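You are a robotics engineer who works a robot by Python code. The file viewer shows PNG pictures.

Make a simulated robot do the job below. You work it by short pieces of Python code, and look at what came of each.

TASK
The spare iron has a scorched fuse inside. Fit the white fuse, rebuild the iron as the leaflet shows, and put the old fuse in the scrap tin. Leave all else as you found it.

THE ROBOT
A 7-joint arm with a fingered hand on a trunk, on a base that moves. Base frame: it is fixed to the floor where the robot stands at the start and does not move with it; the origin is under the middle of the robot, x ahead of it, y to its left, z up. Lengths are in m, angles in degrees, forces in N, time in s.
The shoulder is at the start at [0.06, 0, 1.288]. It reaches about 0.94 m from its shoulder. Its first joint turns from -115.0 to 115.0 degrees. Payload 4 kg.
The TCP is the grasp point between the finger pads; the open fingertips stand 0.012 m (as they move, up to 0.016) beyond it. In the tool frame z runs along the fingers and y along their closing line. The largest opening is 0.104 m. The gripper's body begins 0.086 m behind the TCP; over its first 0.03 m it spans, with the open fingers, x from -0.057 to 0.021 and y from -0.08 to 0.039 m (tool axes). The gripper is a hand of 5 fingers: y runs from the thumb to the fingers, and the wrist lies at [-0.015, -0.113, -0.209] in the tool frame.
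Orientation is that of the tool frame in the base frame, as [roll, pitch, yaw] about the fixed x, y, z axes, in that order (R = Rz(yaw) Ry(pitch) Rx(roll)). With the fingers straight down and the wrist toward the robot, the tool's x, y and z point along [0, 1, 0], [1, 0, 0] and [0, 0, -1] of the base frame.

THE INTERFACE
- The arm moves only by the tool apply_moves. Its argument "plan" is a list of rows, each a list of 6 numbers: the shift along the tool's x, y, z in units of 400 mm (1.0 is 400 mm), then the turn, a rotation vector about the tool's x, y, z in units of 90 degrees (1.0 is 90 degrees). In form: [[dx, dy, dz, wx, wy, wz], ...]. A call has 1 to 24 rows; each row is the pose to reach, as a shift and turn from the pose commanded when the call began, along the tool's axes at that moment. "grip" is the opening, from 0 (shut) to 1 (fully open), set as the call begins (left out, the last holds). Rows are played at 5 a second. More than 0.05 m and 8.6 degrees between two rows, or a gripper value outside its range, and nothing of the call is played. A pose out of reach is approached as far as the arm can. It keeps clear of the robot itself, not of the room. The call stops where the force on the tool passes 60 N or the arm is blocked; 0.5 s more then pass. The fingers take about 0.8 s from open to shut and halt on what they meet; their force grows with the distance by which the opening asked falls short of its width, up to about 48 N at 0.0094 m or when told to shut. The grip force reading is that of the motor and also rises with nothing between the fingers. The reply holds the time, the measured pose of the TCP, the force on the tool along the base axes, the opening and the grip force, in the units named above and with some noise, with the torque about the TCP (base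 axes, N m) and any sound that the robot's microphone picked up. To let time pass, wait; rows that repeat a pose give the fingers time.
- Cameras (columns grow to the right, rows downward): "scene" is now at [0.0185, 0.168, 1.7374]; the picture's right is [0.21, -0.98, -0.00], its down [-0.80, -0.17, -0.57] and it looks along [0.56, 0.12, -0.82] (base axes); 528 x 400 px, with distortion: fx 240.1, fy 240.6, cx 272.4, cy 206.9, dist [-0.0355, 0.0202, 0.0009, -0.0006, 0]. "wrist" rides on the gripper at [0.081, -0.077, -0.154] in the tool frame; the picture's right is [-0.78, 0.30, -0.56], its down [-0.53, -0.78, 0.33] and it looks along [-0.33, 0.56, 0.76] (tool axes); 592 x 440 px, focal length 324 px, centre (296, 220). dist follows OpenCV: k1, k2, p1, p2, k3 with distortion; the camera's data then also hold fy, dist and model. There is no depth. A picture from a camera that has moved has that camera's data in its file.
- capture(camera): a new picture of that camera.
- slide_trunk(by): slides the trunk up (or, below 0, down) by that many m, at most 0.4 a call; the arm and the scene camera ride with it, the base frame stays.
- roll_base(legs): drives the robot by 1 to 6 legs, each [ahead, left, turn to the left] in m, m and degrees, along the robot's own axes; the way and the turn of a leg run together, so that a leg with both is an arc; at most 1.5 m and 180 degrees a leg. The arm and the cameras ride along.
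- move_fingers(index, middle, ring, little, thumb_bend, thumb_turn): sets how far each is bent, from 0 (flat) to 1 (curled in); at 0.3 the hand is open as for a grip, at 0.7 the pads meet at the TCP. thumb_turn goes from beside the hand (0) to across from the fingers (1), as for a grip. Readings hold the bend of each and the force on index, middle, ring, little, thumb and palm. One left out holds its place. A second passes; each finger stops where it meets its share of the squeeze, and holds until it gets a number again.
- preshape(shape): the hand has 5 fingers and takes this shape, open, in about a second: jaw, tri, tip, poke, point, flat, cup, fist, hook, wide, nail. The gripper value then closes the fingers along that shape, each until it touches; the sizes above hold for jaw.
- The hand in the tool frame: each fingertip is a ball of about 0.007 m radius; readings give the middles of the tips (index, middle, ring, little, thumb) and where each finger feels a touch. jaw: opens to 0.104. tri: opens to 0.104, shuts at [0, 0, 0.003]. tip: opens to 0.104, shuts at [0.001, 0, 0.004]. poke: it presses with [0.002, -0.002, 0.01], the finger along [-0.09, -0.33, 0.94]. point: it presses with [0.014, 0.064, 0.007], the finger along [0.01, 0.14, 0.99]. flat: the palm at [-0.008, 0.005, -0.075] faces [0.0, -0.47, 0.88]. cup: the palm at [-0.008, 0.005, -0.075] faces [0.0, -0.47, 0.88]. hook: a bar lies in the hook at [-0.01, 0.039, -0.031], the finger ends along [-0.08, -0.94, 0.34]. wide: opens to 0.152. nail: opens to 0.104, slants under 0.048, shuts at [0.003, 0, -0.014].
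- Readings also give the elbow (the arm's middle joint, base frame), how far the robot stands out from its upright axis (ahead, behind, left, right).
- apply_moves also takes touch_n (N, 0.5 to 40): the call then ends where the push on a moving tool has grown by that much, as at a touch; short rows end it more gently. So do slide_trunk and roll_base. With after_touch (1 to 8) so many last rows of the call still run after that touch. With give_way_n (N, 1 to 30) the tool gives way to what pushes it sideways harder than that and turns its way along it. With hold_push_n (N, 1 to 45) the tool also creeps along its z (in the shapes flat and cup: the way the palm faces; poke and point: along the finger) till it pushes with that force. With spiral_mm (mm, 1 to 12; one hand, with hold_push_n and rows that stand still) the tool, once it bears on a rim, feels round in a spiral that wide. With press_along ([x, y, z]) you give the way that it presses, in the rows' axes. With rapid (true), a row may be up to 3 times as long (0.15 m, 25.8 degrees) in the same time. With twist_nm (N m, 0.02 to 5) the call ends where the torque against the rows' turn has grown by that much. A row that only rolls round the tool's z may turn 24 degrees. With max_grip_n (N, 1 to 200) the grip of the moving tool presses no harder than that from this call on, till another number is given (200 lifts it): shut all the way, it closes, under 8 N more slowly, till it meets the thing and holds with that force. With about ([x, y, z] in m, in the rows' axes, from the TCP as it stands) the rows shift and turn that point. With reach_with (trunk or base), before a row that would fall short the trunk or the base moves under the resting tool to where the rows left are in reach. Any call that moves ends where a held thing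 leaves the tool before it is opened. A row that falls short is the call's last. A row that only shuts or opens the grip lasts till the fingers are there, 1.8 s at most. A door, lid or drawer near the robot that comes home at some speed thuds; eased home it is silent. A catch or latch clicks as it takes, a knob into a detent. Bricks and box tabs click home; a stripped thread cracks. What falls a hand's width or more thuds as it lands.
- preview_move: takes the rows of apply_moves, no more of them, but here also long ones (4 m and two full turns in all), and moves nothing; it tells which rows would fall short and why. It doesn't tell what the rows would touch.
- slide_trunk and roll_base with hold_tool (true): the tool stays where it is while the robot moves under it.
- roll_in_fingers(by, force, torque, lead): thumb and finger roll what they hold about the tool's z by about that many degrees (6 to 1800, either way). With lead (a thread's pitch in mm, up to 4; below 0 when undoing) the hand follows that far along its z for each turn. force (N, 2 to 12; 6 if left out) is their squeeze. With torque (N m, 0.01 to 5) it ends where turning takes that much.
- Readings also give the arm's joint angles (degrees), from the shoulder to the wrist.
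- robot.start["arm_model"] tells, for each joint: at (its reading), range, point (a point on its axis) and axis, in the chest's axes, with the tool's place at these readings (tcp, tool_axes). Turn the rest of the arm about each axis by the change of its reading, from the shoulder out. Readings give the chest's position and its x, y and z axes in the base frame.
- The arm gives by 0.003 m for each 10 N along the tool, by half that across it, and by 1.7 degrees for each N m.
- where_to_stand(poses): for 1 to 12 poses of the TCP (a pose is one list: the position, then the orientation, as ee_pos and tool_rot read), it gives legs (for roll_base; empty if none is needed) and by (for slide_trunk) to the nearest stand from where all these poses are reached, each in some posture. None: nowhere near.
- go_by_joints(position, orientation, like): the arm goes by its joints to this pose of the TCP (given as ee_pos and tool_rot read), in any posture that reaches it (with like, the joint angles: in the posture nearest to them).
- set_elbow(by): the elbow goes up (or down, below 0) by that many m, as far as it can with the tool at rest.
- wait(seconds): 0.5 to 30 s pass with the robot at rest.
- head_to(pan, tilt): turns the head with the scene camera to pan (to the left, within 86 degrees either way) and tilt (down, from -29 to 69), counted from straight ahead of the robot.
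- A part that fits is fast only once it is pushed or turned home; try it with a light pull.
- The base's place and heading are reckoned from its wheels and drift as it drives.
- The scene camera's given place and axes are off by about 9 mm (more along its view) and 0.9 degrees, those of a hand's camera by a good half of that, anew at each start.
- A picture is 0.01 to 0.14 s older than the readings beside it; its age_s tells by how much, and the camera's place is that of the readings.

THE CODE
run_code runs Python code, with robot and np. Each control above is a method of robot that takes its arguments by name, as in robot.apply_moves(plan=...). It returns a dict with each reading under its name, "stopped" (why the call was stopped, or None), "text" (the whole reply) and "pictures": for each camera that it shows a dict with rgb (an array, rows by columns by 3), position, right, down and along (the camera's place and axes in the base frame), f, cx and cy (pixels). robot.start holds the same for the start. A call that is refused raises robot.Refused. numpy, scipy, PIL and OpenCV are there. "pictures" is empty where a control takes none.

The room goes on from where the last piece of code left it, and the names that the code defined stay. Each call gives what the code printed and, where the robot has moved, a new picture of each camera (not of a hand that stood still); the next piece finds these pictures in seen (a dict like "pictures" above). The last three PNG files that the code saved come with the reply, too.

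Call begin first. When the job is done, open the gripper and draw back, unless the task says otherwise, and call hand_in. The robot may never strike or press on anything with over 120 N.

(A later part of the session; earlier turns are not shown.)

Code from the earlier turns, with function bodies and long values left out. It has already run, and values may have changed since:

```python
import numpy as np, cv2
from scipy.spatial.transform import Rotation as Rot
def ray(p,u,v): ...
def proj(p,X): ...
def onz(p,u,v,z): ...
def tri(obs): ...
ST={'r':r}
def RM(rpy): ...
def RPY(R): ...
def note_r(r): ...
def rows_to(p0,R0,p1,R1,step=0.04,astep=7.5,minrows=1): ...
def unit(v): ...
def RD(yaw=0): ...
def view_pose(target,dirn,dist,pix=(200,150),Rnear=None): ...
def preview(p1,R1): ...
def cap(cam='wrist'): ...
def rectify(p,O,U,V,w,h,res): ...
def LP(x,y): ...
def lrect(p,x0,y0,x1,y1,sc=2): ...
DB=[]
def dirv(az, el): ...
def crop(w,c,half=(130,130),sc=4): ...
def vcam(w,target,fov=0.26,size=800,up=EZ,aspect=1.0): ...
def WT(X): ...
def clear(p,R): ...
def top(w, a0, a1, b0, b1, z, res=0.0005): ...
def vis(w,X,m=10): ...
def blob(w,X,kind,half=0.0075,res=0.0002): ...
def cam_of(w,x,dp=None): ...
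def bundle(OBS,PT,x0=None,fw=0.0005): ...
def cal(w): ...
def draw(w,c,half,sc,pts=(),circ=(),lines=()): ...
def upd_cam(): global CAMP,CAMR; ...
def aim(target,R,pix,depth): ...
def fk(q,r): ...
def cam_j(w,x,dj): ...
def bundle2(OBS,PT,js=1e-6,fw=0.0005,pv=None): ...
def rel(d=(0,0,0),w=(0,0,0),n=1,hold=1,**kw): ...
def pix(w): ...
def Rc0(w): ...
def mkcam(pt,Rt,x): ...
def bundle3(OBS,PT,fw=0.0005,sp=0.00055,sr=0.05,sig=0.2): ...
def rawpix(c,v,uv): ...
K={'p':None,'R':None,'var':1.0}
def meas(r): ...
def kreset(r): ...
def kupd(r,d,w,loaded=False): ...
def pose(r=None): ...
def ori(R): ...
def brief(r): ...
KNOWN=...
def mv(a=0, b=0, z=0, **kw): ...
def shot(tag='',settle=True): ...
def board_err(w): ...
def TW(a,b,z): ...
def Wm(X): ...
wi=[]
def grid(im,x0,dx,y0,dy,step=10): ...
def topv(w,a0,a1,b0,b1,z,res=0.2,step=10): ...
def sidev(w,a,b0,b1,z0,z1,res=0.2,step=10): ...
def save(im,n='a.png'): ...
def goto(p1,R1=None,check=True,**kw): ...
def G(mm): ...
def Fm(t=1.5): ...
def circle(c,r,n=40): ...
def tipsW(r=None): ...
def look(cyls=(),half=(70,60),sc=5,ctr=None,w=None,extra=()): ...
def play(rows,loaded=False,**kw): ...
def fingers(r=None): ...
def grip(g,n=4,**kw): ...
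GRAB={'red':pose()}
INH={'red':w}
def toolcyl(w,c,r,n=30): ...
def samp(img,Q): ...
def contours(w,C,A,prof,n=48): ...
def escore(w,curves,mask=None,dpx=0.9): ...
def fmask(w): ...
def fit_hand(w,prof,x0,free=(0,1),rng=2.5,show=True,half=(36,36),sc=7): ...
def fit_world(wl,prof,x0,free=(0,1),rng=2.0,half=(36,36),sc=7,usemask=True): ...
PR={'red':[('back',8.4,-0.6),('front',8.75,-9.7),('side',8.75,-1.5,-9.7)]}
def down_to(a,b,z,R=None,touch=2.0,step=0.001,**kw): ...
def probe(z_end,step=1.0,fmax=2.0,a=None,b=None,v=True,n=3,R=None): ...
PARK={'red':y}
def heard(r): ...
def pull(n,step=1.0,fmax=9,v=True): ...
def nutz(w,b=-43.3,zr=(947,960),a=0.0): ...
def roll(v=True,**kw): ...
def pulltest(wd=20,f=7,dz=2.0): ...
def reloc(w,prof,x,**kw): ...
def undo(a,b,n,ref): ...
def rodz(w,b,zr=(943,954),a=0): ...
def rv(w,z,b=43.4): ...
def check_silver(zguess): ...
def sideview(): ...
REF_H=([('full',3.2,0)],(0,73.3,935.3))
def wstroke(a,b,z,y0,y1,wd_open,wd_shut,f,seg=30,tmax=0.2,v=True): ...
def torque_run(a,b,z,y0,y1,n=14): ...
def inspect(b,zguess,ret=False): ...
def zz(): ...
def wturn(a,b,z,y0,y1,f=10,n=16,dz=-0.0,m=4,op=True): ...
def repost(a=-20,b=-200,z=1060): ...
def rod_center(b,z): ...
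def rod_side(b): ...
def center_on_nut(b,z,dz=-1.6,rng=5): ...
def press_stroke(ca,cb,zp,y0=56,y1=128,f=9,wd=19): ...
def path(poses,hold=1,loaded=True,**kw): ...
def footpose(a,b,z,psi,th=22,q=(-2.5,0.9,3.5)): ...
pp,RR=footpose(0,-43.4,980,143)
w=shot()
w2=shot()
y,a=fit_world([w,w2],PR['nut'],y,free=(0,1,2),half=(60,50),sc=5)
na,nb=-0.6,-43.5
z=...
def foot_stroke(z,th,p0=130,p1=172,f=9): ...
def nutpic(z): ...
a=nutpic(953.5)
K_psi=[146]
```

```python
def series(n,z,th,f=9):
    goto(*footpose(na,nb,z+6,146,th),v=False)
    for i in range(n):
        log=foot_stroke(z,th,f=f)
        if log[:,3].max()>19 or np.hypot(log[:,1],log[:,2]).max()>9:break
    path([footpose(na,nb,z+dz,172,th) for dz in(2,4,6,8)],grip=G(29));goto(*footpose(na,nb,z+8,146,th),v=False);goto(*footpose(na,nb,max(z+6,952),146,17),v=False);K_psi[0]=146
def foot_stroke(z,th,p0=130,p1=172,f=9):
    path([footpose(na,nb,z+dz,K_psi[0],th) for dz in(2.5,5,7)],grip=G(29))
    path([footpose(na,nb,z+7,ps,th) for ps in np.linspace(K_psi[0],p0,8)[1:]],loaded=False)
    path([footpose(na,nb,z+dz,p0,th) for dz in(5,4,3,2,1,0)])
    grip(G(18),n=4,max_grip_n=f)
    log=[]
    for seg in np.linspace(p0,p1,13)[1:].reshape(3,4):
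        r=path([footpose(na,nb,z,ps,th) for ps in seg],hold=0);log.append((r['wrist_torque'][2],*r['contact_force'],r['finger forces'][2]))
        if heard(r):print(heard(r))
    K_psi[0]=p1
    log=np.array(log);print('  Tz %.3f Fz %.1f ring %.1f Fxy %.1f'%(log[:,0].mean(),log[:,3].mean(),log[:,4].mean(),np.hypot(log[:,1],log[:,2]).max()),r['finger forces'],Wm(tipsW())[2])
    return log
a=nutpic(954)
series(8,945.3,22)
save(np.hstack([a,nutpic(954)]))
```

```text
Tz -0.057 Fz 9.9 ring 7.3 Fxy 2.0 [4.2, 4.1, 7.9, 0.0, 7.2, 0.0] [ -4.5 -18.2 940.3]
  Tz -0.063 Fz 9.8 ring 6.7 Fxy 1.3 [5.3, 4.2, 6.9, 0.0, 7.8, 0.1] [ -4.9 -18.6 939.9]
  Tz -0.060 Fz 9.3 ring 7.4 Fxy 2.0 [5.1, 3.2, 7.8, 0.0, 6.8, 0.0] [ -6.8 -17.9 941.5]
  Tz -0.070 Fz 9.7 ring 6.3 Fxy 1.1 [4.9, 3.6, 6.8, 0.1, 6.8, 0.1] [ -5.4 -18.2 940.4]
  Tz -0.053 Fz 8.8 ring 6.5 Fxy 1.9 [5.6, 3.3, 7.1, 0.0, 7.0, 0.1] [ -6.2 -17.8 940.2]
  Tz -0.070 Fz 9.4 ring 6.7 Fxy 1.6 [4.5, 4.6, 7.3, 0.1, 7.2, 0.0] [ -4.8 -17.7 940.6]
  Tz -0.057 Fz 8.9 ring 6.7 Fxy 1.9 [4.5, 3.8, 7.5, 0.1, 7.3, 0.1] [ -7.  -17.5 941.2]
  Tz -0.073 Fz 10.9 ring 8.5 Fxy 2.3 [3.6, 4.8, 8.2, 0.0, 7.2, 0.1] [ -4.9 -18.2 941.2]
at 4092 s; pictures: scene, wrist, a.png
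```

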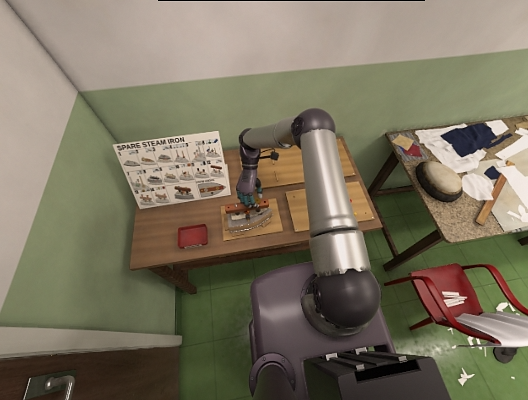

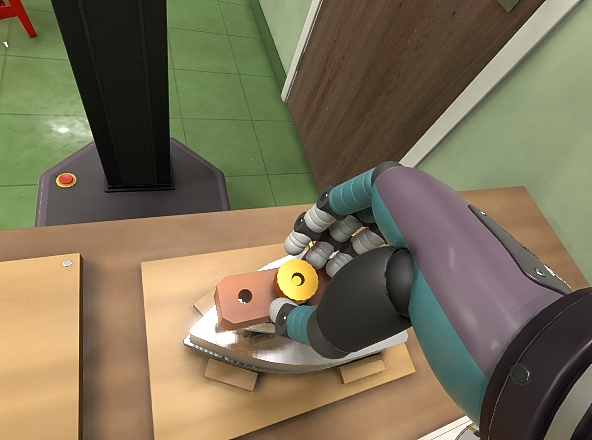

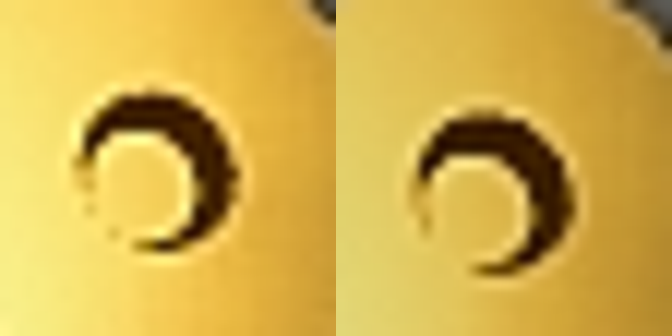

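```python
def to_upright():
    goto(*footpose(na,nb,975,146,17),v=False,step=0.006);goto(TW(0,-43.8,985),RD(70),v=False);goto(TW(0,-43.8,985),RD(0),v=False)
    ST['r']=robot.preshape(shape='tip');grip(G(38),n=3)
def to_foot(z):
    global na,nb
    goto(TW(0,-43.8,975),RD(0),v=False,step=0.006);w=shot();y,_=fit_world(w,PR['nut'],(0,-43.4,z),rng=4);na,nb=y[0],0.5*(y[1]-43.4)
    goto(TW(0,-43.8,990),RD(0),v=False);ST['r']=robot.preshape(shape='jaw');grip(G(32),n=5,max_grip_n=10)
    goto(TW(0,-43.8,990),RD(70),v=False);goto(*footpose(na,nb,985,146,22),v=False);goto(*footpose(na,nb,962,146,22),v=False,step=0.006);K_psi[0]=146
to_upright()
b0,yb=inspect(-43.4,954)
goto(TW(0,-43.8,980),RD(0),v=False)
y=center_on_nut(-43.4,954.5,dz=-1.5)
ca,cb=y[0]+0.1,y[1]-0.1
for i in range(3): wturn(ca,cb,952.5-0.3*i,90,-20,f=9,dz=-1.5,n=16)
goto(TW(ca,cb,955),RD(0),v=False)
b1,yb=inspect(-43.4,953)
to_foot(yb[2]+0.7)
series(14,943.3,22)
to_upright()
b2,yb=inspect(-43.4,954)
save(np.hstack([b0,b1,b2]))
```

```text
nut [  0.43 -42.8  953.87] rod depth 1.6 rod top 952.3
  z 952.5 yaw 90>-20 Tz [-0.012  0.01   0.02   0.01 ] Fz 1.4 F [6.3 2.6 1.2] 0.0218
  z 952.2 yaw 90>-20 Tz [0.022 0.018 0.008 0.015] Fz 1.8 F [ 3.9 -1.3  2.1] 0.0205
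  z 951.9 yaw 90>-20 Tz [ 0.025  0.025 -0.005  0.028] Fz 0.6 F [ 4.6 -0.7  0.1] 0.0228
  nut [ -0.36 -42.39 953.13] rod depth 1.5 rod top 951.6
  Tz -0.057 Fz 12.8 ring 9.5 Fxy 2.9 [5.2, 4.6, 9.8, 0.0, 7.4, 0.0] [ -4.8 -17.3 939.8]
  Tz -0.083 Fz 14.4 ring 11.2 Fxy 1.5 [6.8, 3.0, 11.5, 0.0, 7.1, 0.0] [ -2.8 -17.4 938.8]
  Tz -0.083 Fz 14.9 ring 9.8 Fxy 1.2 [5.0, 5.3, 10.5, 0.1, 7.1, 0.0] [ -2.5 -17.4 940.3]
  Tz -0.097 Fz 13.6 ring 8.8 Fxy 0.9 [6.3, 3.9, 9.6, 0.0, 7.6, 0.0] [ -2.3 -18.5 940. ]
  Tz -0.077 Fz 13.9 ring 10.4 Fxy 2.0 [6.5, 3.3, 11.0, 0.1, 6.9, 0.0] [ -2.6 -18.1 940.5]
  Tz -0.093 Fz 14.7 ring 10.7 Fxy 1.2 [6.8, 3.8, 11.3, 0.0, 7.1, 0.1] [ -2.8 -17.7 939.2]
  Tz -0.080 Fz 14.4 ring 10.4 Fxy 1.7 [6.7, 3.9, 11.5, 0.0, 7.2, 0.1] [ -2.1 -18.3 939.4]
  Tz -0.067 Fz 13.0 ring 6.9 Fxy 1.3 [5.6, 5.8, 7.9, 0.0, 7.2, 0.0] [ -0.6 -18.2 939.8]
  Tz -0.090 Fz 14.8 ring 10.4 Fxy 3.3 [4.3, 5.6, 11.9, 0.0, 8.1, 0.0] [ -1.  -17.6 940.6]
  Tz -0.090 Fz 15.2 ring 9.9 Fxy 3.2 [4.5, 6.4, 11.2, 0.0, 7.5, 0.1] [ -2.  -17.8 939.9]
  Tz -0.197 Fz 18.4 ring 17.8 Fxy 4.6 [2.3, 7.4, 23.3, 0.0, 7.3, 0.0] [-11.4 -16.3 938.4]
stop stopped in row 5: the held thing left the tool; the commanded pose is now the measured one | cmd [ -2.6 -46.3 954.8] meas [ -2.6 -46.3 954.8] [155.55  -9.43 -20.  ] | F [-3.6 -0.8  0. ] T [0.01, 0.06, 0.16] | w 0.0273 g 0.1 [0.0, 0.0, 4.1, 0.0, 0.0, 0.0] ['touch: [-, -, [-0.0316, 0.0249, 0.0075], -, -]', 'stopped in row 5: the held thing left the tool; the commanded pose is now the measured one']
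Traceback (most recent call last):
  File "code98", line 7, in series
    path([footpose(na,nb,z+dz,172,th) for dz in(2,4,6,8)],grip=G(29));goto(*footpose(na,nb,z+8,146,th),v=False);goto(*footpose(na,nb,max(z+6,952),146,17),v=False);K_psi[0]=146
                                                                      ~~~~^^^^^^^^^^^^^^^^^^^^^^^^^^^^^^^^^^^^^
  File "code28", line 8, in goto
    return _goto(p1,R1,**kw)
  File "code23", line 59, in goto
    r=play(rows,loaded,**kw)
  File "code30", line 8, in play
    brief(r);raise RuntimeError('stopped')
             ^^^^^^^^^^^^^^^^^^^^^^^^^^^^^
RuntimeError: stopped
at 4320 s; pictures: scene, wrist
```

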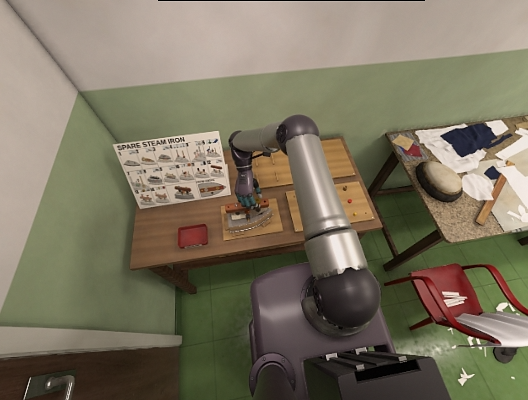

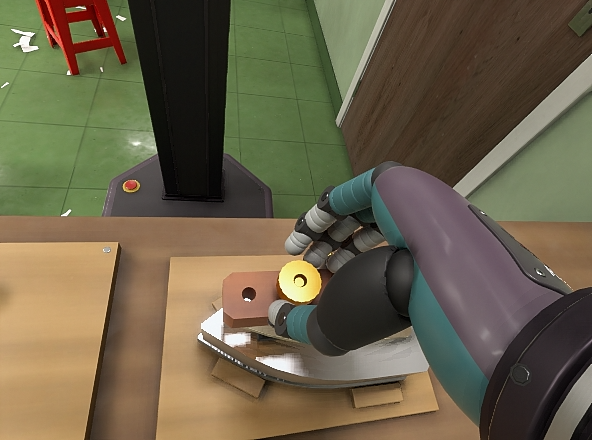

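```python
mv(z=12,step=0.003,v=False,loaded=True)
to_upright()
b2,yb=inspect(-43.4,954)
w=sideview()
save(np.hstack([b1,b2,sidev(w,0,-70,70,880,960,0.2)]))
```

```text
nut [ -0.22 -43.37 954.01] rod depth 1.8 rod top 952.2
at 4342 s; pictures: scene, wrist, a.png
```

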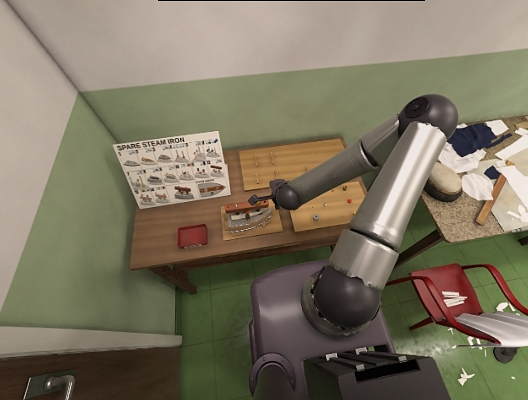

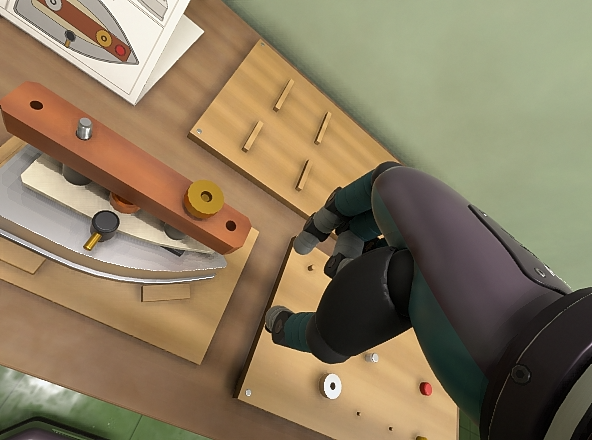

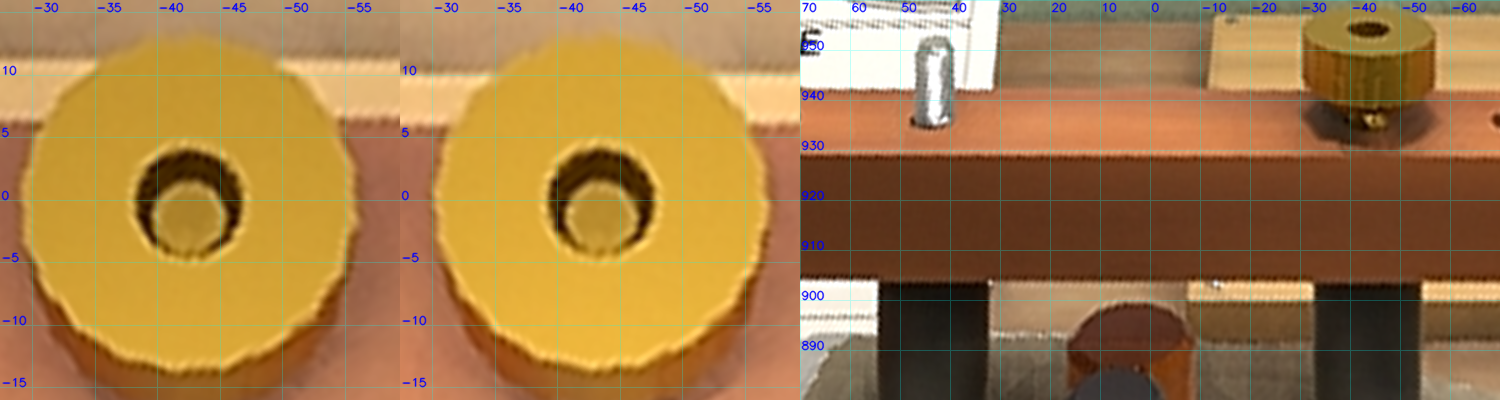

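```python
def foot_stroke(z,th,p0=129,p1=168,f=10):
    path([footpose(na,nb,z+dz,K_psi[0],th) for dz in(2.5,5,7,9,11)],grip=G(29))
    path([footpose(na,nb,z+11,ps,th) for ps in np.linspace(K_psi[0],p0,8)[1:]],loaded=False)
    path([footpose(na,nb,z+dz,p0,th) for dz in(8,6,5,4,3,2,1,0)])
    grip(G(17),n=4,max_grip_n=f)
    log=[]
    for seg in np.linspace(p0,p1,13)[1:].reshape(3,4):
        r=path([footpose(na,nb,z,ps,th) for ps in seg],hold=0);log.append((r['wrist_torque'][2],*r['contact_force'],r['finger forces'][2]))
        if heard(r):print(heard(r))
    K_psi[0]=p1
    log=np.array(log);return log
def series(n,z,th,f=10):
    goto(*footpose(na,nb,z+11,146,th),v=False);out=[]
    K_psi[0]=146
    path([footpose(na,nb,z+11,146,th)])
    for i in range(n):
        log=foot_stroke(z+(0 if i else 0),th,f=f) ;out.append('%.3f/%.0f/%.0f'%(log[:,0].mean(),log[:,3].mean(),log[:,4].mean()))
        if log[:,3].max()>22 or np.hypot(log[:,1],log[:,2]).max()>9:break
    print('  Tz/Fz/ring',' '.join(out),ST['r']['finger forces'])
    path([footpose(na,nb,z+dz,168,th) for dz in(2.5,5,7,9,12,16)],grip=G(29));goto(*footpose(na,nb,z+16,146,th),v=False);K_psi[0]=146
to_foot(954.7)
series(14,943.3,22)
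to_upright()
b3,yb=inspect(-43.4,955)
save(np.hstack([b2,b3]))
```

```text
Tz/Fz/ring -0.080/13/10 -0.120/14/10 -0.070/13/8 -0.090/13/9 -0.093/12/9 -0.083/13/9 -0.083/12/9 -0.093/13/10 -0.100/13/11 -0.083/13/10 -0.077/12/9 -0.110/14/9 -0.077/15/10 -0.090/12/8 [6.1, 6.8, 7.3, 0.0, 8.3, 0.0]
  nut [  0.63 -42.23 955.87] rod depth 3.7 rod top 952.2
at 4534 s; pictures: scene, wrist, a.png
```

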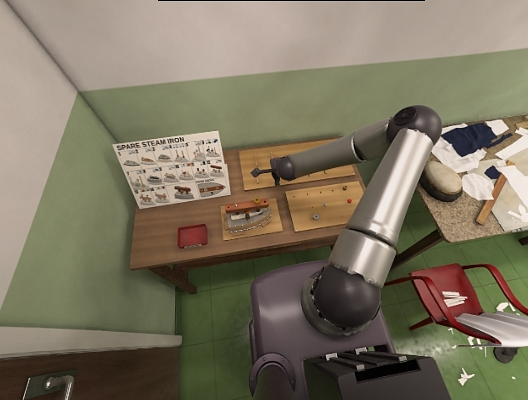

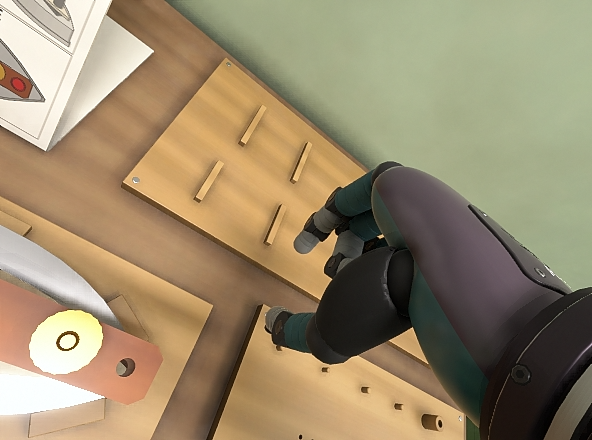

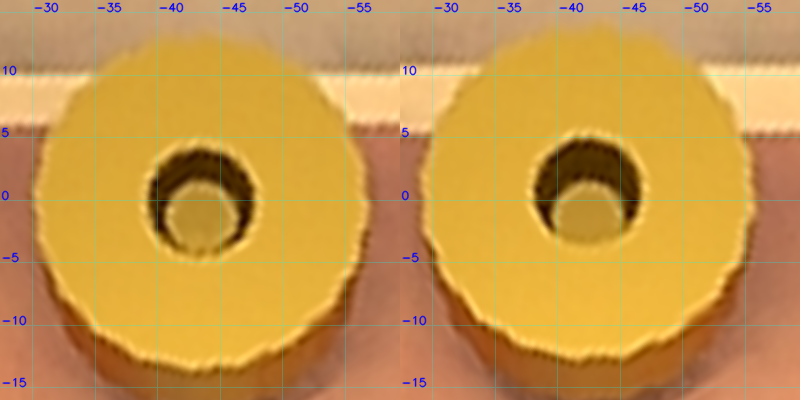

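```python
to_foot(956.5)
series(11,945.4,27)
series(11,946.9,31)
goto(*footpose(na,nb,970,146,22),v=False,step=0.006)
to_upright()
b4,yb=inspect(-43.4,958)
save(np.hstack([b3,b4]))
```

```text
Tz/Fz/ring -0.063/13/10 -0.090/15/10 -0.067/13/10 -0.083/15/10 -0.070/14/11 -0.080/15/9 -0.070/12/10 -0.100/14/10 -0.097/13/9 -0.083/12/9 -0.087/12/7 [7.5, 2.8, 5.8, 0.0, 8.7, 0.0]
  Tz/Fz/ring -0.087/13/9 -0.097/16/12 -0.037/13/12 -0.073/14/9 -0.057/14/10 -0.077/14/10 -0.033/13/10 -0.040/13/10 -0.063/15/11 -0.013/14/12 -0.150/11/7 [5.4, 3.9, 6.3, 6.9, 7.9, 0.0]
  nut [  0.59 -42.78 957.5 ] rod depth 5.7 rod top 951.8
at 4821 s; pictures: scene, wrist, a.png
```

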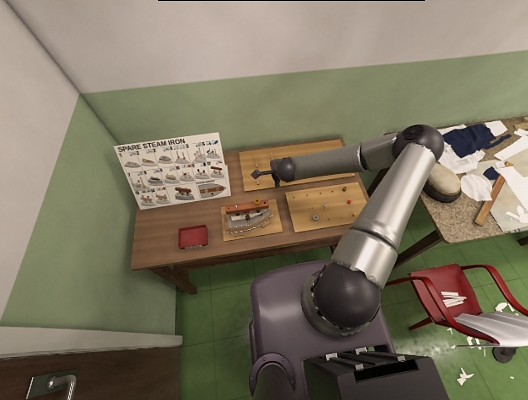

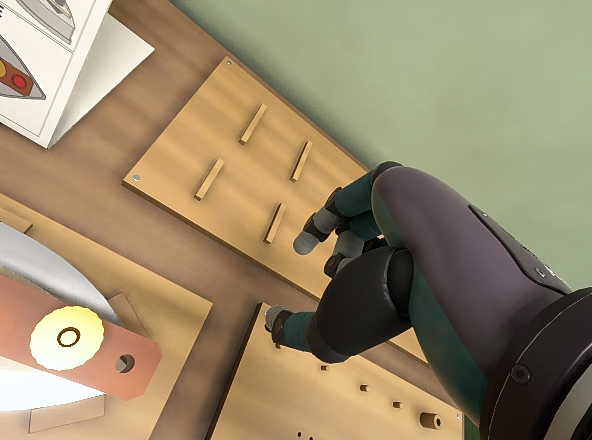

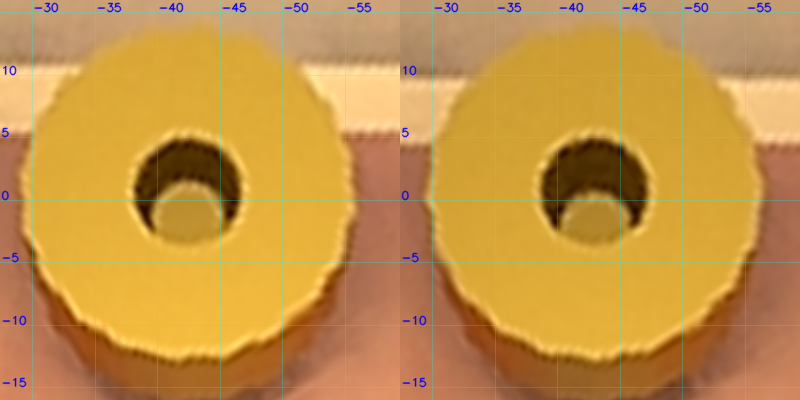

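```python
print(ST['r']['chest position'],ST['r']['trunk travel left (down, up)'])
goto(TW(0,-43.8,985),RD(0),v=False)
y=center_on_nut(-43.4,958.3,dz=-1.0);print(y)
free=pulltest(dz=2.5);print(free)
if free:
    F,h=pull(5,1.5,3)
    if F[2]>-1.5:
        mv(z=20,step=0.004,v=False)
        goto(TW(-50,-235,990),RD(0),v=False);goto(TW(-50,-235,831),RD(0),v=False)
        probe(824,1.0,1.0,-50,-235)
        mv(z=0.5,v=False,loaded=True);r=grip(G(36),n=5);print(heard(r));mv(z=22,step=0.005,v=False)
        y,a=fit_world(shot(),PR['nut'],(-50,-235,826.3),rng=3);print(y);PARK['bra']=y
else:
    mv(z=-2.5,v=False,loaded=True);grip(G(34),n=4)
```

```text
[0.2049, 0.2303, 1.3285] [-0.907, 0.083]
[ -0.17 -43.46 958.3 ]
  pull test z 959.8 0.0247 [-0.73  0.36  0.13] [-0.54  0.39 -0.34] [] []
True
  pull 961.3:(-0.3,0.6,-0.8)w24.1 962.8:(-0.2,0.1,-0.2)w24.1 964.3:(-0.4,0.3,-0.2)w24.6 965.8:(0.0,-0.2,-0.6)w24.2 967.3:(-0.0,-0.0,-0.2)w24.2
  force 829.7:(0.0,-0.1,-0.3) 828.7:(0.1,-0.3,-0.5) 827.9:(0.3,-0.2,-0.5) 827.0:(-0.3,0.0,-0.6) 826.0:(0.2,0.1,0.5) 825.1:(-0.1,-0.8,4.0)
[]
[ -48.64 -234.61  826.3 ]
at 4857 s; pictures: scene, wrist
```

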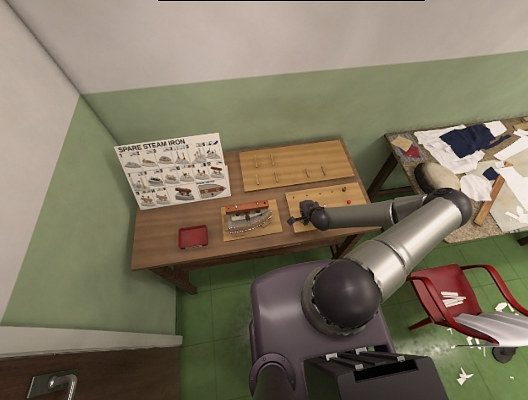

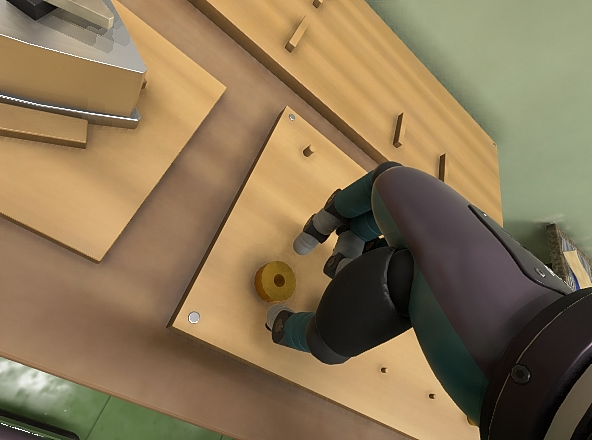

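```python
def tri_px(pairs): 
    X,e=tri([(w,*uv) for w,uv in pairs]);return Wm(X),e
# batten end points read from the earlier rectified pictures (old frame, z=0.812)
THo=np.radians(-14.9);EXo=np.array([np.cos(THo),np.sin(THo),0]);EYo=np.array([-np.sin(THo),np.cos(THo),0])
def oldp(u,v): return np.array([0.735,0.25,0.82])+EXo*(0.45-v*0.0005)+EYo*(0.05-u*0.0005)
for n,(u,v) in dict(A1=(228,272),A2=(398,270),B1=(213,505),B2=(402,500),C1=(722,490),C2=(890,486)).items(): print(n,Wm(oldp(u,v)))
repost()
ST['r']=robot.preshape(shape='tri');grip(G(44),n=5,max_grip_n=12)
goto(TW(0,-43.8,990),RD(0),v=False);w=shot()
h1=fit_world(w,*REF_H,usemask=False,rng=4)[0];h2=fit_world(w,[('full',4.25,0)],(0,-73,935.3),rng=4)[0];print(h1,h2)
hc=(h1+h2)/2;hy=np.degrees(np.arctan2(h2[0]-h1[0],h1[1]-h2[1]));print(hc,hy)
goto(TW(hc[0]+0.2,hc[1],975),RD(hy),v=False)
down_to(hc[0]+0.2,hc[1],929,RD(hy),touch=3,step=0.004)
r=grip(G(20),n=8,max_grip_n=12);print(Fm());fingers()
GRAB['handle']=pose()
F,h=pull(6,1.2,6)
```

```text
A1 [325.3 -83.4 820. ]
A2 [ 324.5 -168.4  820. ]
B1 [209.  -73.4 820. ]
B2 [ 209.5 -167.9  820. ]
C1 [ 211. -328.  820.]
C2 [ 211.2 -412.   820. ]
None [50.5, 51.1, 46.2, 126.3, 37.0, -28.6, -68.3] [0.3753, -0.0327, 1.5519] [ -19.9 -199.8 1059.5]
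[ -1.    73.19 935.3 ] [ -0.25 -73.51 935.3 ]
[ -0.625  -0.16  935.3  ] 0.2929206561014283
stop None | cmd [ -0.4  -0.2 929.3] meas [ -0.3  -0.4 929.9] [ 0.6  -0.16  0.02] | F [-0.1 -0.  -0.2] T [0.02, -0.02, 0.0] | w 0.0433 g 0.1 [0.0, 0.0, 0.0, 0.0, 0.1, 0.0] 
[-0.06 -0.09  0.14]
  tips [[8.8, 19.7, 3.3], [-9.3, 19.9, 4.3], [-0.1, -19.8, 3.4]] w 0.0253 g 12.0 [6.5, 5.4, 0.0, 0.1, 11.9, 0.0] ['touch: [[0.0088, 0.015, 0.0042], [-0.0086, 0.0149, 0.0029], -, -, [0.0, -0.0151, 0.0031]]']
  pull 930.5:(-0.0,0.4,-0.1)w25.2 931.7:(0.3,0.3,-0.1)w23.2 932.9:(-0.1,0.1,-0.7)w23.2 934.1:(0.0,-0.2,-0.7)w23.2 935.3:(-0.3,0.1,-0.9)w23.2 936.5:(0.2,-0.4,-0.9)w23.8
at 4881 s; pictures: scene, wrist
```

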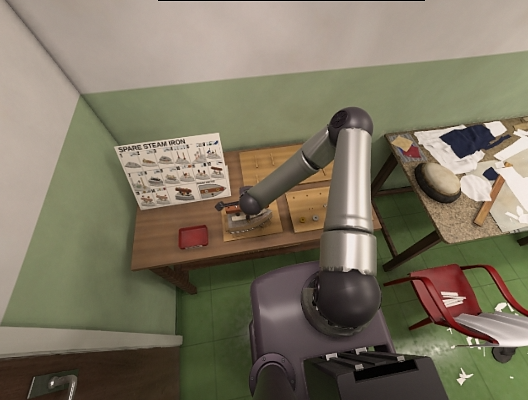

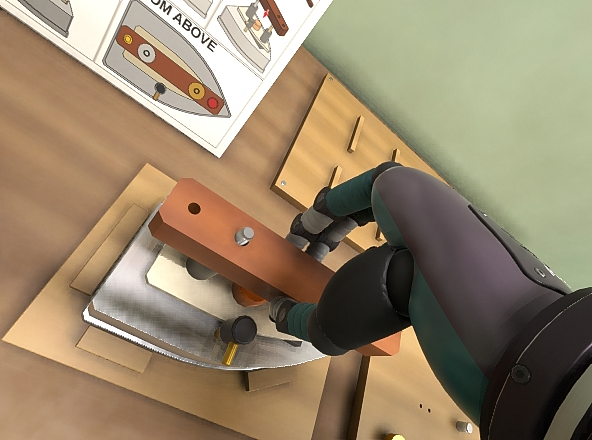

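```python
F,h=pull(12,3.5,4)
assert F[2]>-2.5
mv(z=25,step=0.008,v=False);w=shot();INH['handle']=w
def hole_in_tool(w,prof,guess,rng=3):
    x,im=fit_hand(w,prof,guess,free=(0,1),rng=rng,half=(14,14),sc=10);return x[:3],im
print('yellow hole',hole_in_tool(w,[('full',3.2,0)],(73.3,0,-6.8,0,0))[0],'rod hole',hole_in_tool(w,[('full',4.5,0)],(43.4,0,-6.8,0,0))[0])
goto(TW(209,-121,1000),RD(0),v=False);goto(TW(209,-121,860),RD(0),v=False)
r=down_to(209,-121,845,RD(0),touch=3,step=0.003)
probe(828,1.0,0.8,209,-121);fingers()
```

```text
pull 940.0:(0.4,-0.1,-1.0)w23.8 943.5:(0.5,0.5,-1.1)w23.8 947.0:(0.4,-0.2,-1.2)w23.8 950.5:(0.4,0.1,-0.9)w23.8 954.0:(0.3,-0.3,-0.8)w23.8 957.5:(0.4,0.1,-0.8)w24.8 961.0:(0.1,0.5,-0.4)w24.8 964.5:(0.2,0.1,-0.4)w24.8 968.0:(-0.4,0.0,-1.3)w24.8 971.5:(-0.4,0.0,-1.2)w24.4 975.0:(0.0,-0.1,-1.0)w24.9 978.5:(0.1,-0.1,-0.8)w24.9
yellow hole [73.86 -0.4  -6.8 ] rod hole [44.13 -0.71 -6.8 ]
stop None | cmd [ 209.1 -121.4  845.1] meas [ 209.4 -122.   845.4] [ 0.14  0.13 -0.23] | F [ 0.1  0.5 -1. ] T [0.04, -0.02, -0.01] | w 0.0245 g 11.9 [6.1, 5.0, 0.0, 0.0, 11.1, 0.1] ['touch: [[0.0074, 0.0155, 0.004], [-0.0086, 0.0149, 0.0044], -, -, [-0.0002, -0.0146, 0.0028]]']
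  force 844.1:(0.3,-0.2,-0.5) 843.3:(0.0,-0.2,-0.8) 842.6:(0.1,-0.5,-0.6) 841.6:(0.3,0.2,-0.8) 840.5:(-0.2,-0.2,-0.9) 839.5:(0.0,1.0,1.1)
  tips [[8.1, 18.7, 3.9], [-9.6, 20.2, 3.8], [0.2, -20.8, 3.5]] w 0.0245 g 11.7 [5.7, 5.5, 0.0, 0.0, 11.4, 0.0] ['touch: [[0.0084, 0.0154, 0.0042], [-0.0086, 0.0146, 0.0037], -, -, [0.0006, -0.0147, 0.0036]]']
at 4914 s; pictures: scene, wrist
```

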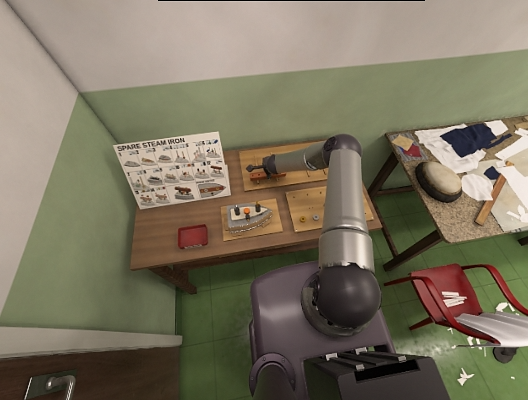

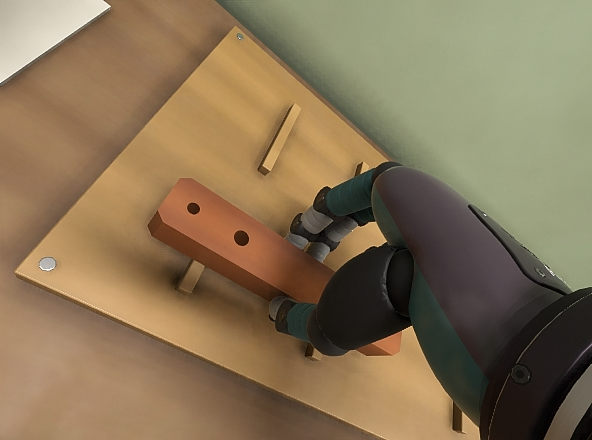

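```python
mv(z=0.5,v=False,loaded=True);PARK['handle']=pose();grip(G(46),n=5);mv(z=35,step=0.006,v=False)
ST['r']=robot.preshape(shape='tip');grip(G(36),n=4)
goto(TW(100,-110,1020),RD(0),v=False)
goto(*wi[2],v=False);wt=shot();w=sideview()
save(np.vstack([topv(wt,-55,40,-90,90,893,0.15),sidev(w,0,-90,90,850,958,0.15)]))
```

```text
at 4931 s; pictures: scene, wrist, a.png
```

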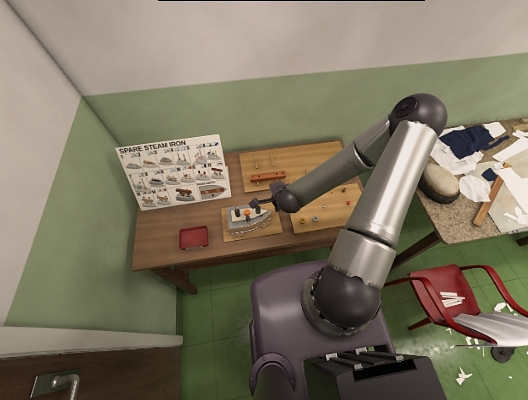

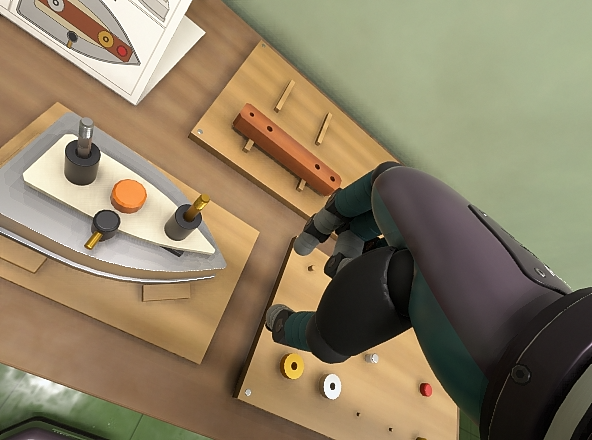

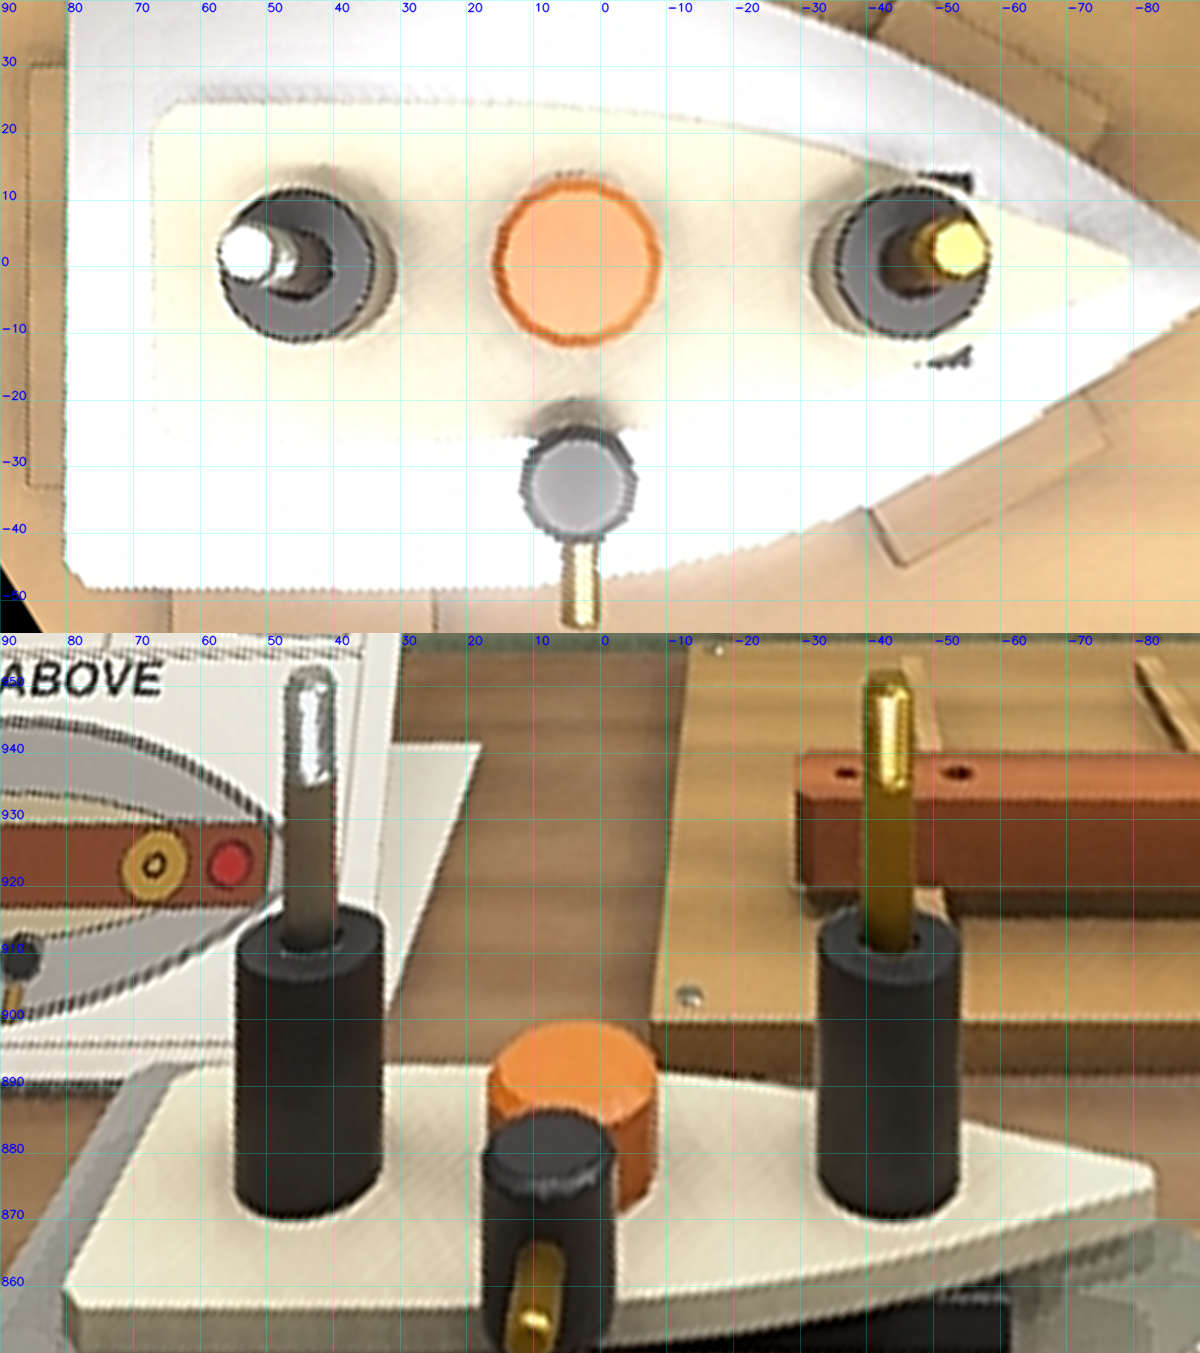

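```python
CAL=DB[5:41]
def multi(prof,x0,free=(0,1,2),rng=4,nmax=9):
    vs=[w for w in CAL if vis(w,TW(*x0),22) and np.linalg.norm(w['position']-TW(*x0))<0.33]
    vs=vs[::max(1,len(vs)//nmax)][:nmax]
    y,im=fit_world(vs,prof,x0,free=free,rng=rng,usemask=False,half=(16,16),sc=5);return y,im
ims=[];PEG={}
for n,b,r_,h in [('p1',-222,3.6,822),('p2',-286,2.8,822),('p3',-350,3.6,822),('p4',-409,3.6,822)]:
    y,im=multi([('full',r_,0),('side',r_,0,-9),('front',r_,-9.5)],(76,b,h));PEG[n]=y;print(n,y);ims.append(im[:,:800])
y,im=multi([('full',9,0),('full',3.6,0),('side',9,0,-20)],(76,-471,836));PEG['tube']=y;print('tube',y);ims.append(im[:,:800])
y,im=multi([('full',5.6,0),('side',6.6,-2,-15),('front',6.6,-16)],(5.7,-355,829));PEG['fuse']=y;print('fuse',y);ims.append(im[:,:800])
save(np.vstack([np.hstack([np.pad(q,((0,0),(0,800-q.shape[1]),(0,0))) for q in ims[i:i+2]]) for i in(0,2,4)]))
```

```text
p1 [  75.42 -223.33  822.9 ]
p2 [  75.46 -288.24  823.16]
p3 [  76.22 -353.29  822.24]
p4 [  76.17 -413.41  823.14]
tube [  76.36 -473.51  834.06]
fuse [   5.79 -353.5   828.24]
at 4931 s; pictures: a.png
```

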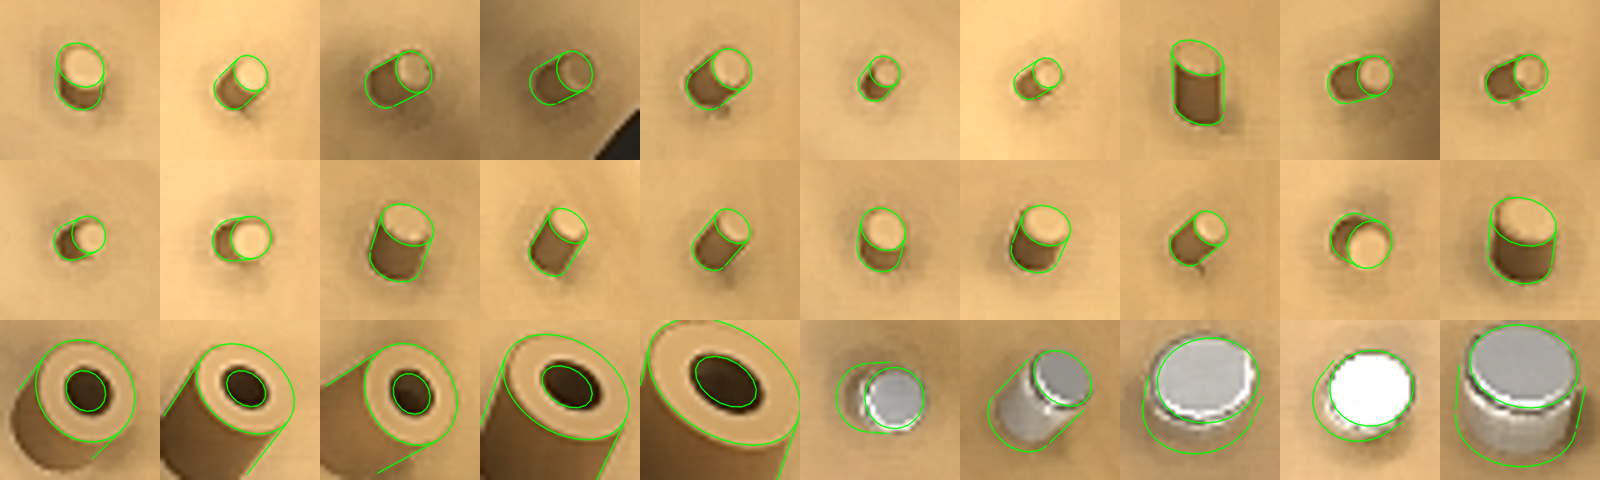

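```python
PR['spacer']=[('full',10.7,0),('side',10.75,-1,-30)]
ST['r']=robot.preshape(shape='tri');grip(G(34),n=5,max_grip_n=8)
def rod_xy(b,z=951.5):
    goto(TW(-1.4,b,985),RD(0),v=False);w1=shot()
    goto(TW(-1.4,b,968),RD(0),v=False,step=0.006);w2=shot()
    return w1,w2
def take_spacer(b,peg):
    w1,w2=rod_xy(b)
    y,im=fit_world([w1,w2],PR['spacer'],(0,b,912),rng=3,half=(30,30),sc=5);print('spacer',y)
    down_to(y[0]-1.4,y[1],907,RD(0),touch=3,step=0.005)
    r=grip(G(13),n=8,max_grip_n=8);print(Fm());fingers()
    F,h=pull(4,1.5,4);assert F[2]>-2.5
    F,h=pull(15,5,4,v=False);print(F);assert F[2]>-2.5
    mv(z=15,v=False);w=shot()
    x,im2=fit_hand(w,PR['spacer'],(0,1.4,-5,0,0),free=(0,1,3,4),half=(40,30),sc=5);print('in hand',x)
    return x,np.hstack([im,im2])
def hand_point(x,dz):  # tool xy of the axis dz mm below the profile's zero
    A=Rot.from_rotvec([x[4],x[3],0],degrees=True).apply([0,0,1]);return np.array(x[:3])+A*dz
x,im=take_spacer(-43.4,'p4');save(im)
```

```text
spacer [ -1.04 -43.23 912.  ]
stop None | cmd [ -2.5 -43.  907.2] meas [ -2.5 -42.5 907.7] [ 0.27 -0.17 -0.12] | F [-0.1  0.2 -0.3] T [-0.04, 0.04, 0.01] | w 0.0345 g 0.0 [0.0, 0.0, 0.0, 0.0, 0.0, 0.0] 
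[2.08 0.42 0.11]
  tips [[9.0, 15.5, 4.0], [-9.3, 16.0, 4.2], [-0.6, -14.2, 1.0]] w 0.016 g 8.0 [3.1, 4.0, 0.1, 0.0, 4.8, 0.1] ['touch: [[0.0066, 0.0094, 0.0038], [-0.0072, 0.0107, 0.0042], -, -, [-0.0009, -0.0091, 0.0016]]']
  pull 908.7:(1.9,0.7,-0.4)w16.1 910.2:(1.6,0.8,-0.9)w16.7 911.7:(1.8,0.7,-1.1)w16.7 913.2:(2.4,0.7,-0.9)w16.5
[ 0.13 -0.36 -0.26]
in hand [-1.03  0.26 -5.    1.05  1.78]
at 4974 s; pictures: scene, wrist, a.png
```

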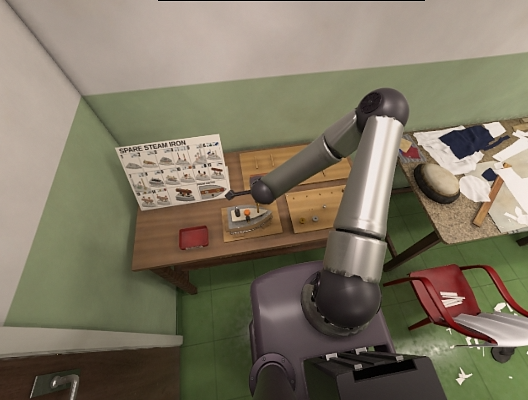

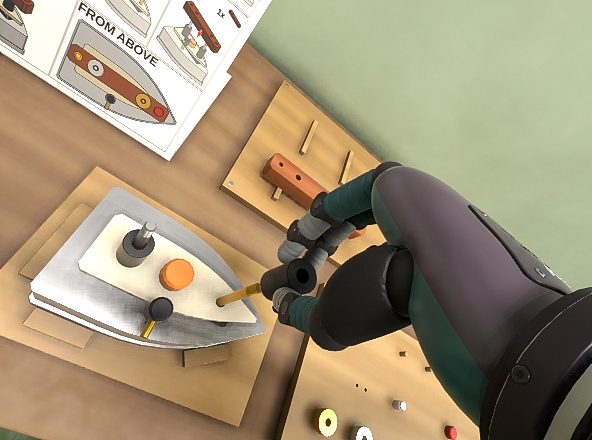

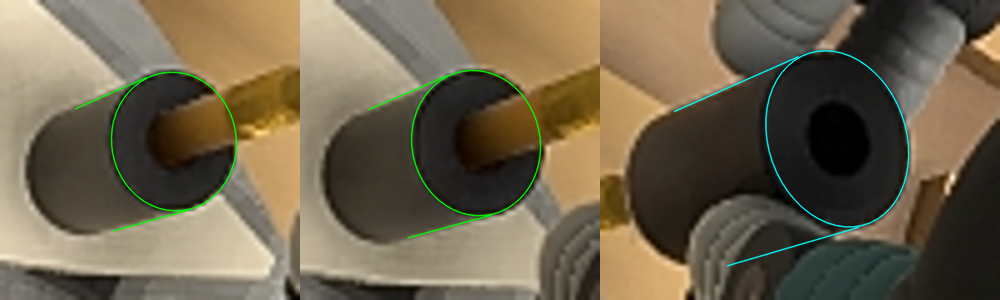

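```python
PR['spacerH']=[('full',10.7,0),('full',4.7,0),('side',10.75,-1,-35),('front',10.75,-35.8)]
def put_spacer(peg):
    a,b=PEG[peg][:2]
    goto(TW(a,b,1000),RD(0),v=False);goto(TW(a,b,872),RD(0),v=False);w=shot()
    x,im=fit_hand(w,PR['spacerH'],(-0.5,0.8,-5,0,0),free=(0,1,3,4),half=(40,30),sc=5);q=hand_point(x,35.8);print('in hand',x,'bottom',q.round(1))
    y,_=fit_world(w,[('front',3.6,-9.7),('side',3.6,-3,-9)],(a,b,822.6),rng=1);print('peg',y,a,b)
    ta,tb=a-q[1],b-q[0]
    goto(TW(ta,tb,857),RD(0),v=False,step=0.004)
    probe(841,1.5,1.2,ta,tb)
    ok=K['p'][2]<0.846
    if ok:
        mv(z=0.7,v=False,loaded=True);grip(G(34),n=6);mv(z=30,step=0.005,v=False)
        y,im2=fit_world(shot(),PR['spacerH'],(a,b,848.4),rng=2,half=(40,30),sc=5);print('parked',y);PARK[peg]=y;im=np.hstack([im,im2])
    return ok,im
ok,im=put_spacer('p4')
if ok:
    goto(TW(40,-300,1000),RD(0),v=False)
    x,im1=take_spacer(43.4,'p3')
    ok,im2=put_spacer('p3');im=np.hstack([im,im2])
save(im)
```

```text
in hand [-1.44  0.61 -5.    0.8   0.5 ] bottom [-0.9  0.3 30.8]
peg [  77.14 -413.48  822.6 ] 76.17 -413.41
  force 855.6:(-0.3,-0.1,-0.2) 854.0:(0.2,0.1,0.2) 852.3:(-0.3,-0.1,-0.4) 850.7:(-0.3,-0.0,-0.1) 849.2:(0.1,-0.1,-0.0) 847.7:(-0.1,0.1,0.1) 846.1:(-0.1,-0.4,-0.1) 844.7:(0.1,-0.2,-0.2) 843.2:(0.0,0.6,0.8) 841.8:(-0.6,1.1,2.8)
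parked [  77.04 -413.52  848.4 ]
spacer [ -1.35  43.33 912.  ]
stop None | cmd [ -2.6  43.2 906.6] meas [ -2.4  42.9 906.1] [ 0.19 -0.02 -0.02] | F [-0.   0.1 -0. ] T [0.03, 0.03, 0.01] | w 0.0356 g 0.1 [0.0, 0.1, 0.0, 0.1, 0.0, 0.1] 
[ 1.78  0.08 -0.32]
  tips [[9.2, 14.1, 4.9], [-9.1, 13.8, 4.2], [1.8, -14.7, 3.0]] w 0.0154 g 8.4 [4.4, 3.9, 0.0, 0.1, 5.8, 0.0] ['touch: [[0.0065, 0.0088, 0.004], [-0.0068, 0.0101, 0.0045], -, -, [0.0007, -0.0101, 0.0031]]']
  pull 908.1:(1.8,-0.7,-0.4)w15.3 909.6:(1.4,-0.2,-0.6)w15.2 911.1:(1.0,0.0,-0.4)w15.3 912.6:(0.9,0.3,-0.6)w15.3
[ 0.14  0.16 -0.17]
in hand [-1.84  0.68 -5.    1.14  0.37]
in hand [-1.21  0.73 -5.   -0.68 -0.25] bottom [-1.6  0.9 30.8]
peg [  76.31 -353.82  822.6 ] 76.22 -353.29
  force 855.5:(-0.2,0.0,-0.1) 854.2:(0.0,-0.0,-0.2) 852.8:(-0.2,0.4,-0.3) 851.4:(0.4,0.2,0.3) 850.0:(-0.2,0.2,-0.2) 848.7:(0.3,0.2,-0.4) 847.1:(-0.5,0.2,-0.0) 845.6:(-0.1,-0.2,-0.4) 844.2:(-0.1,0.0,0.1) 842.6:(0.0,-0.1,1.0) 841.1:(0.1,0.3,3.2)
parked [  74.81 -354.02  848.4 ]
at 5075 s; pictures: scene, wrist, a.png
```

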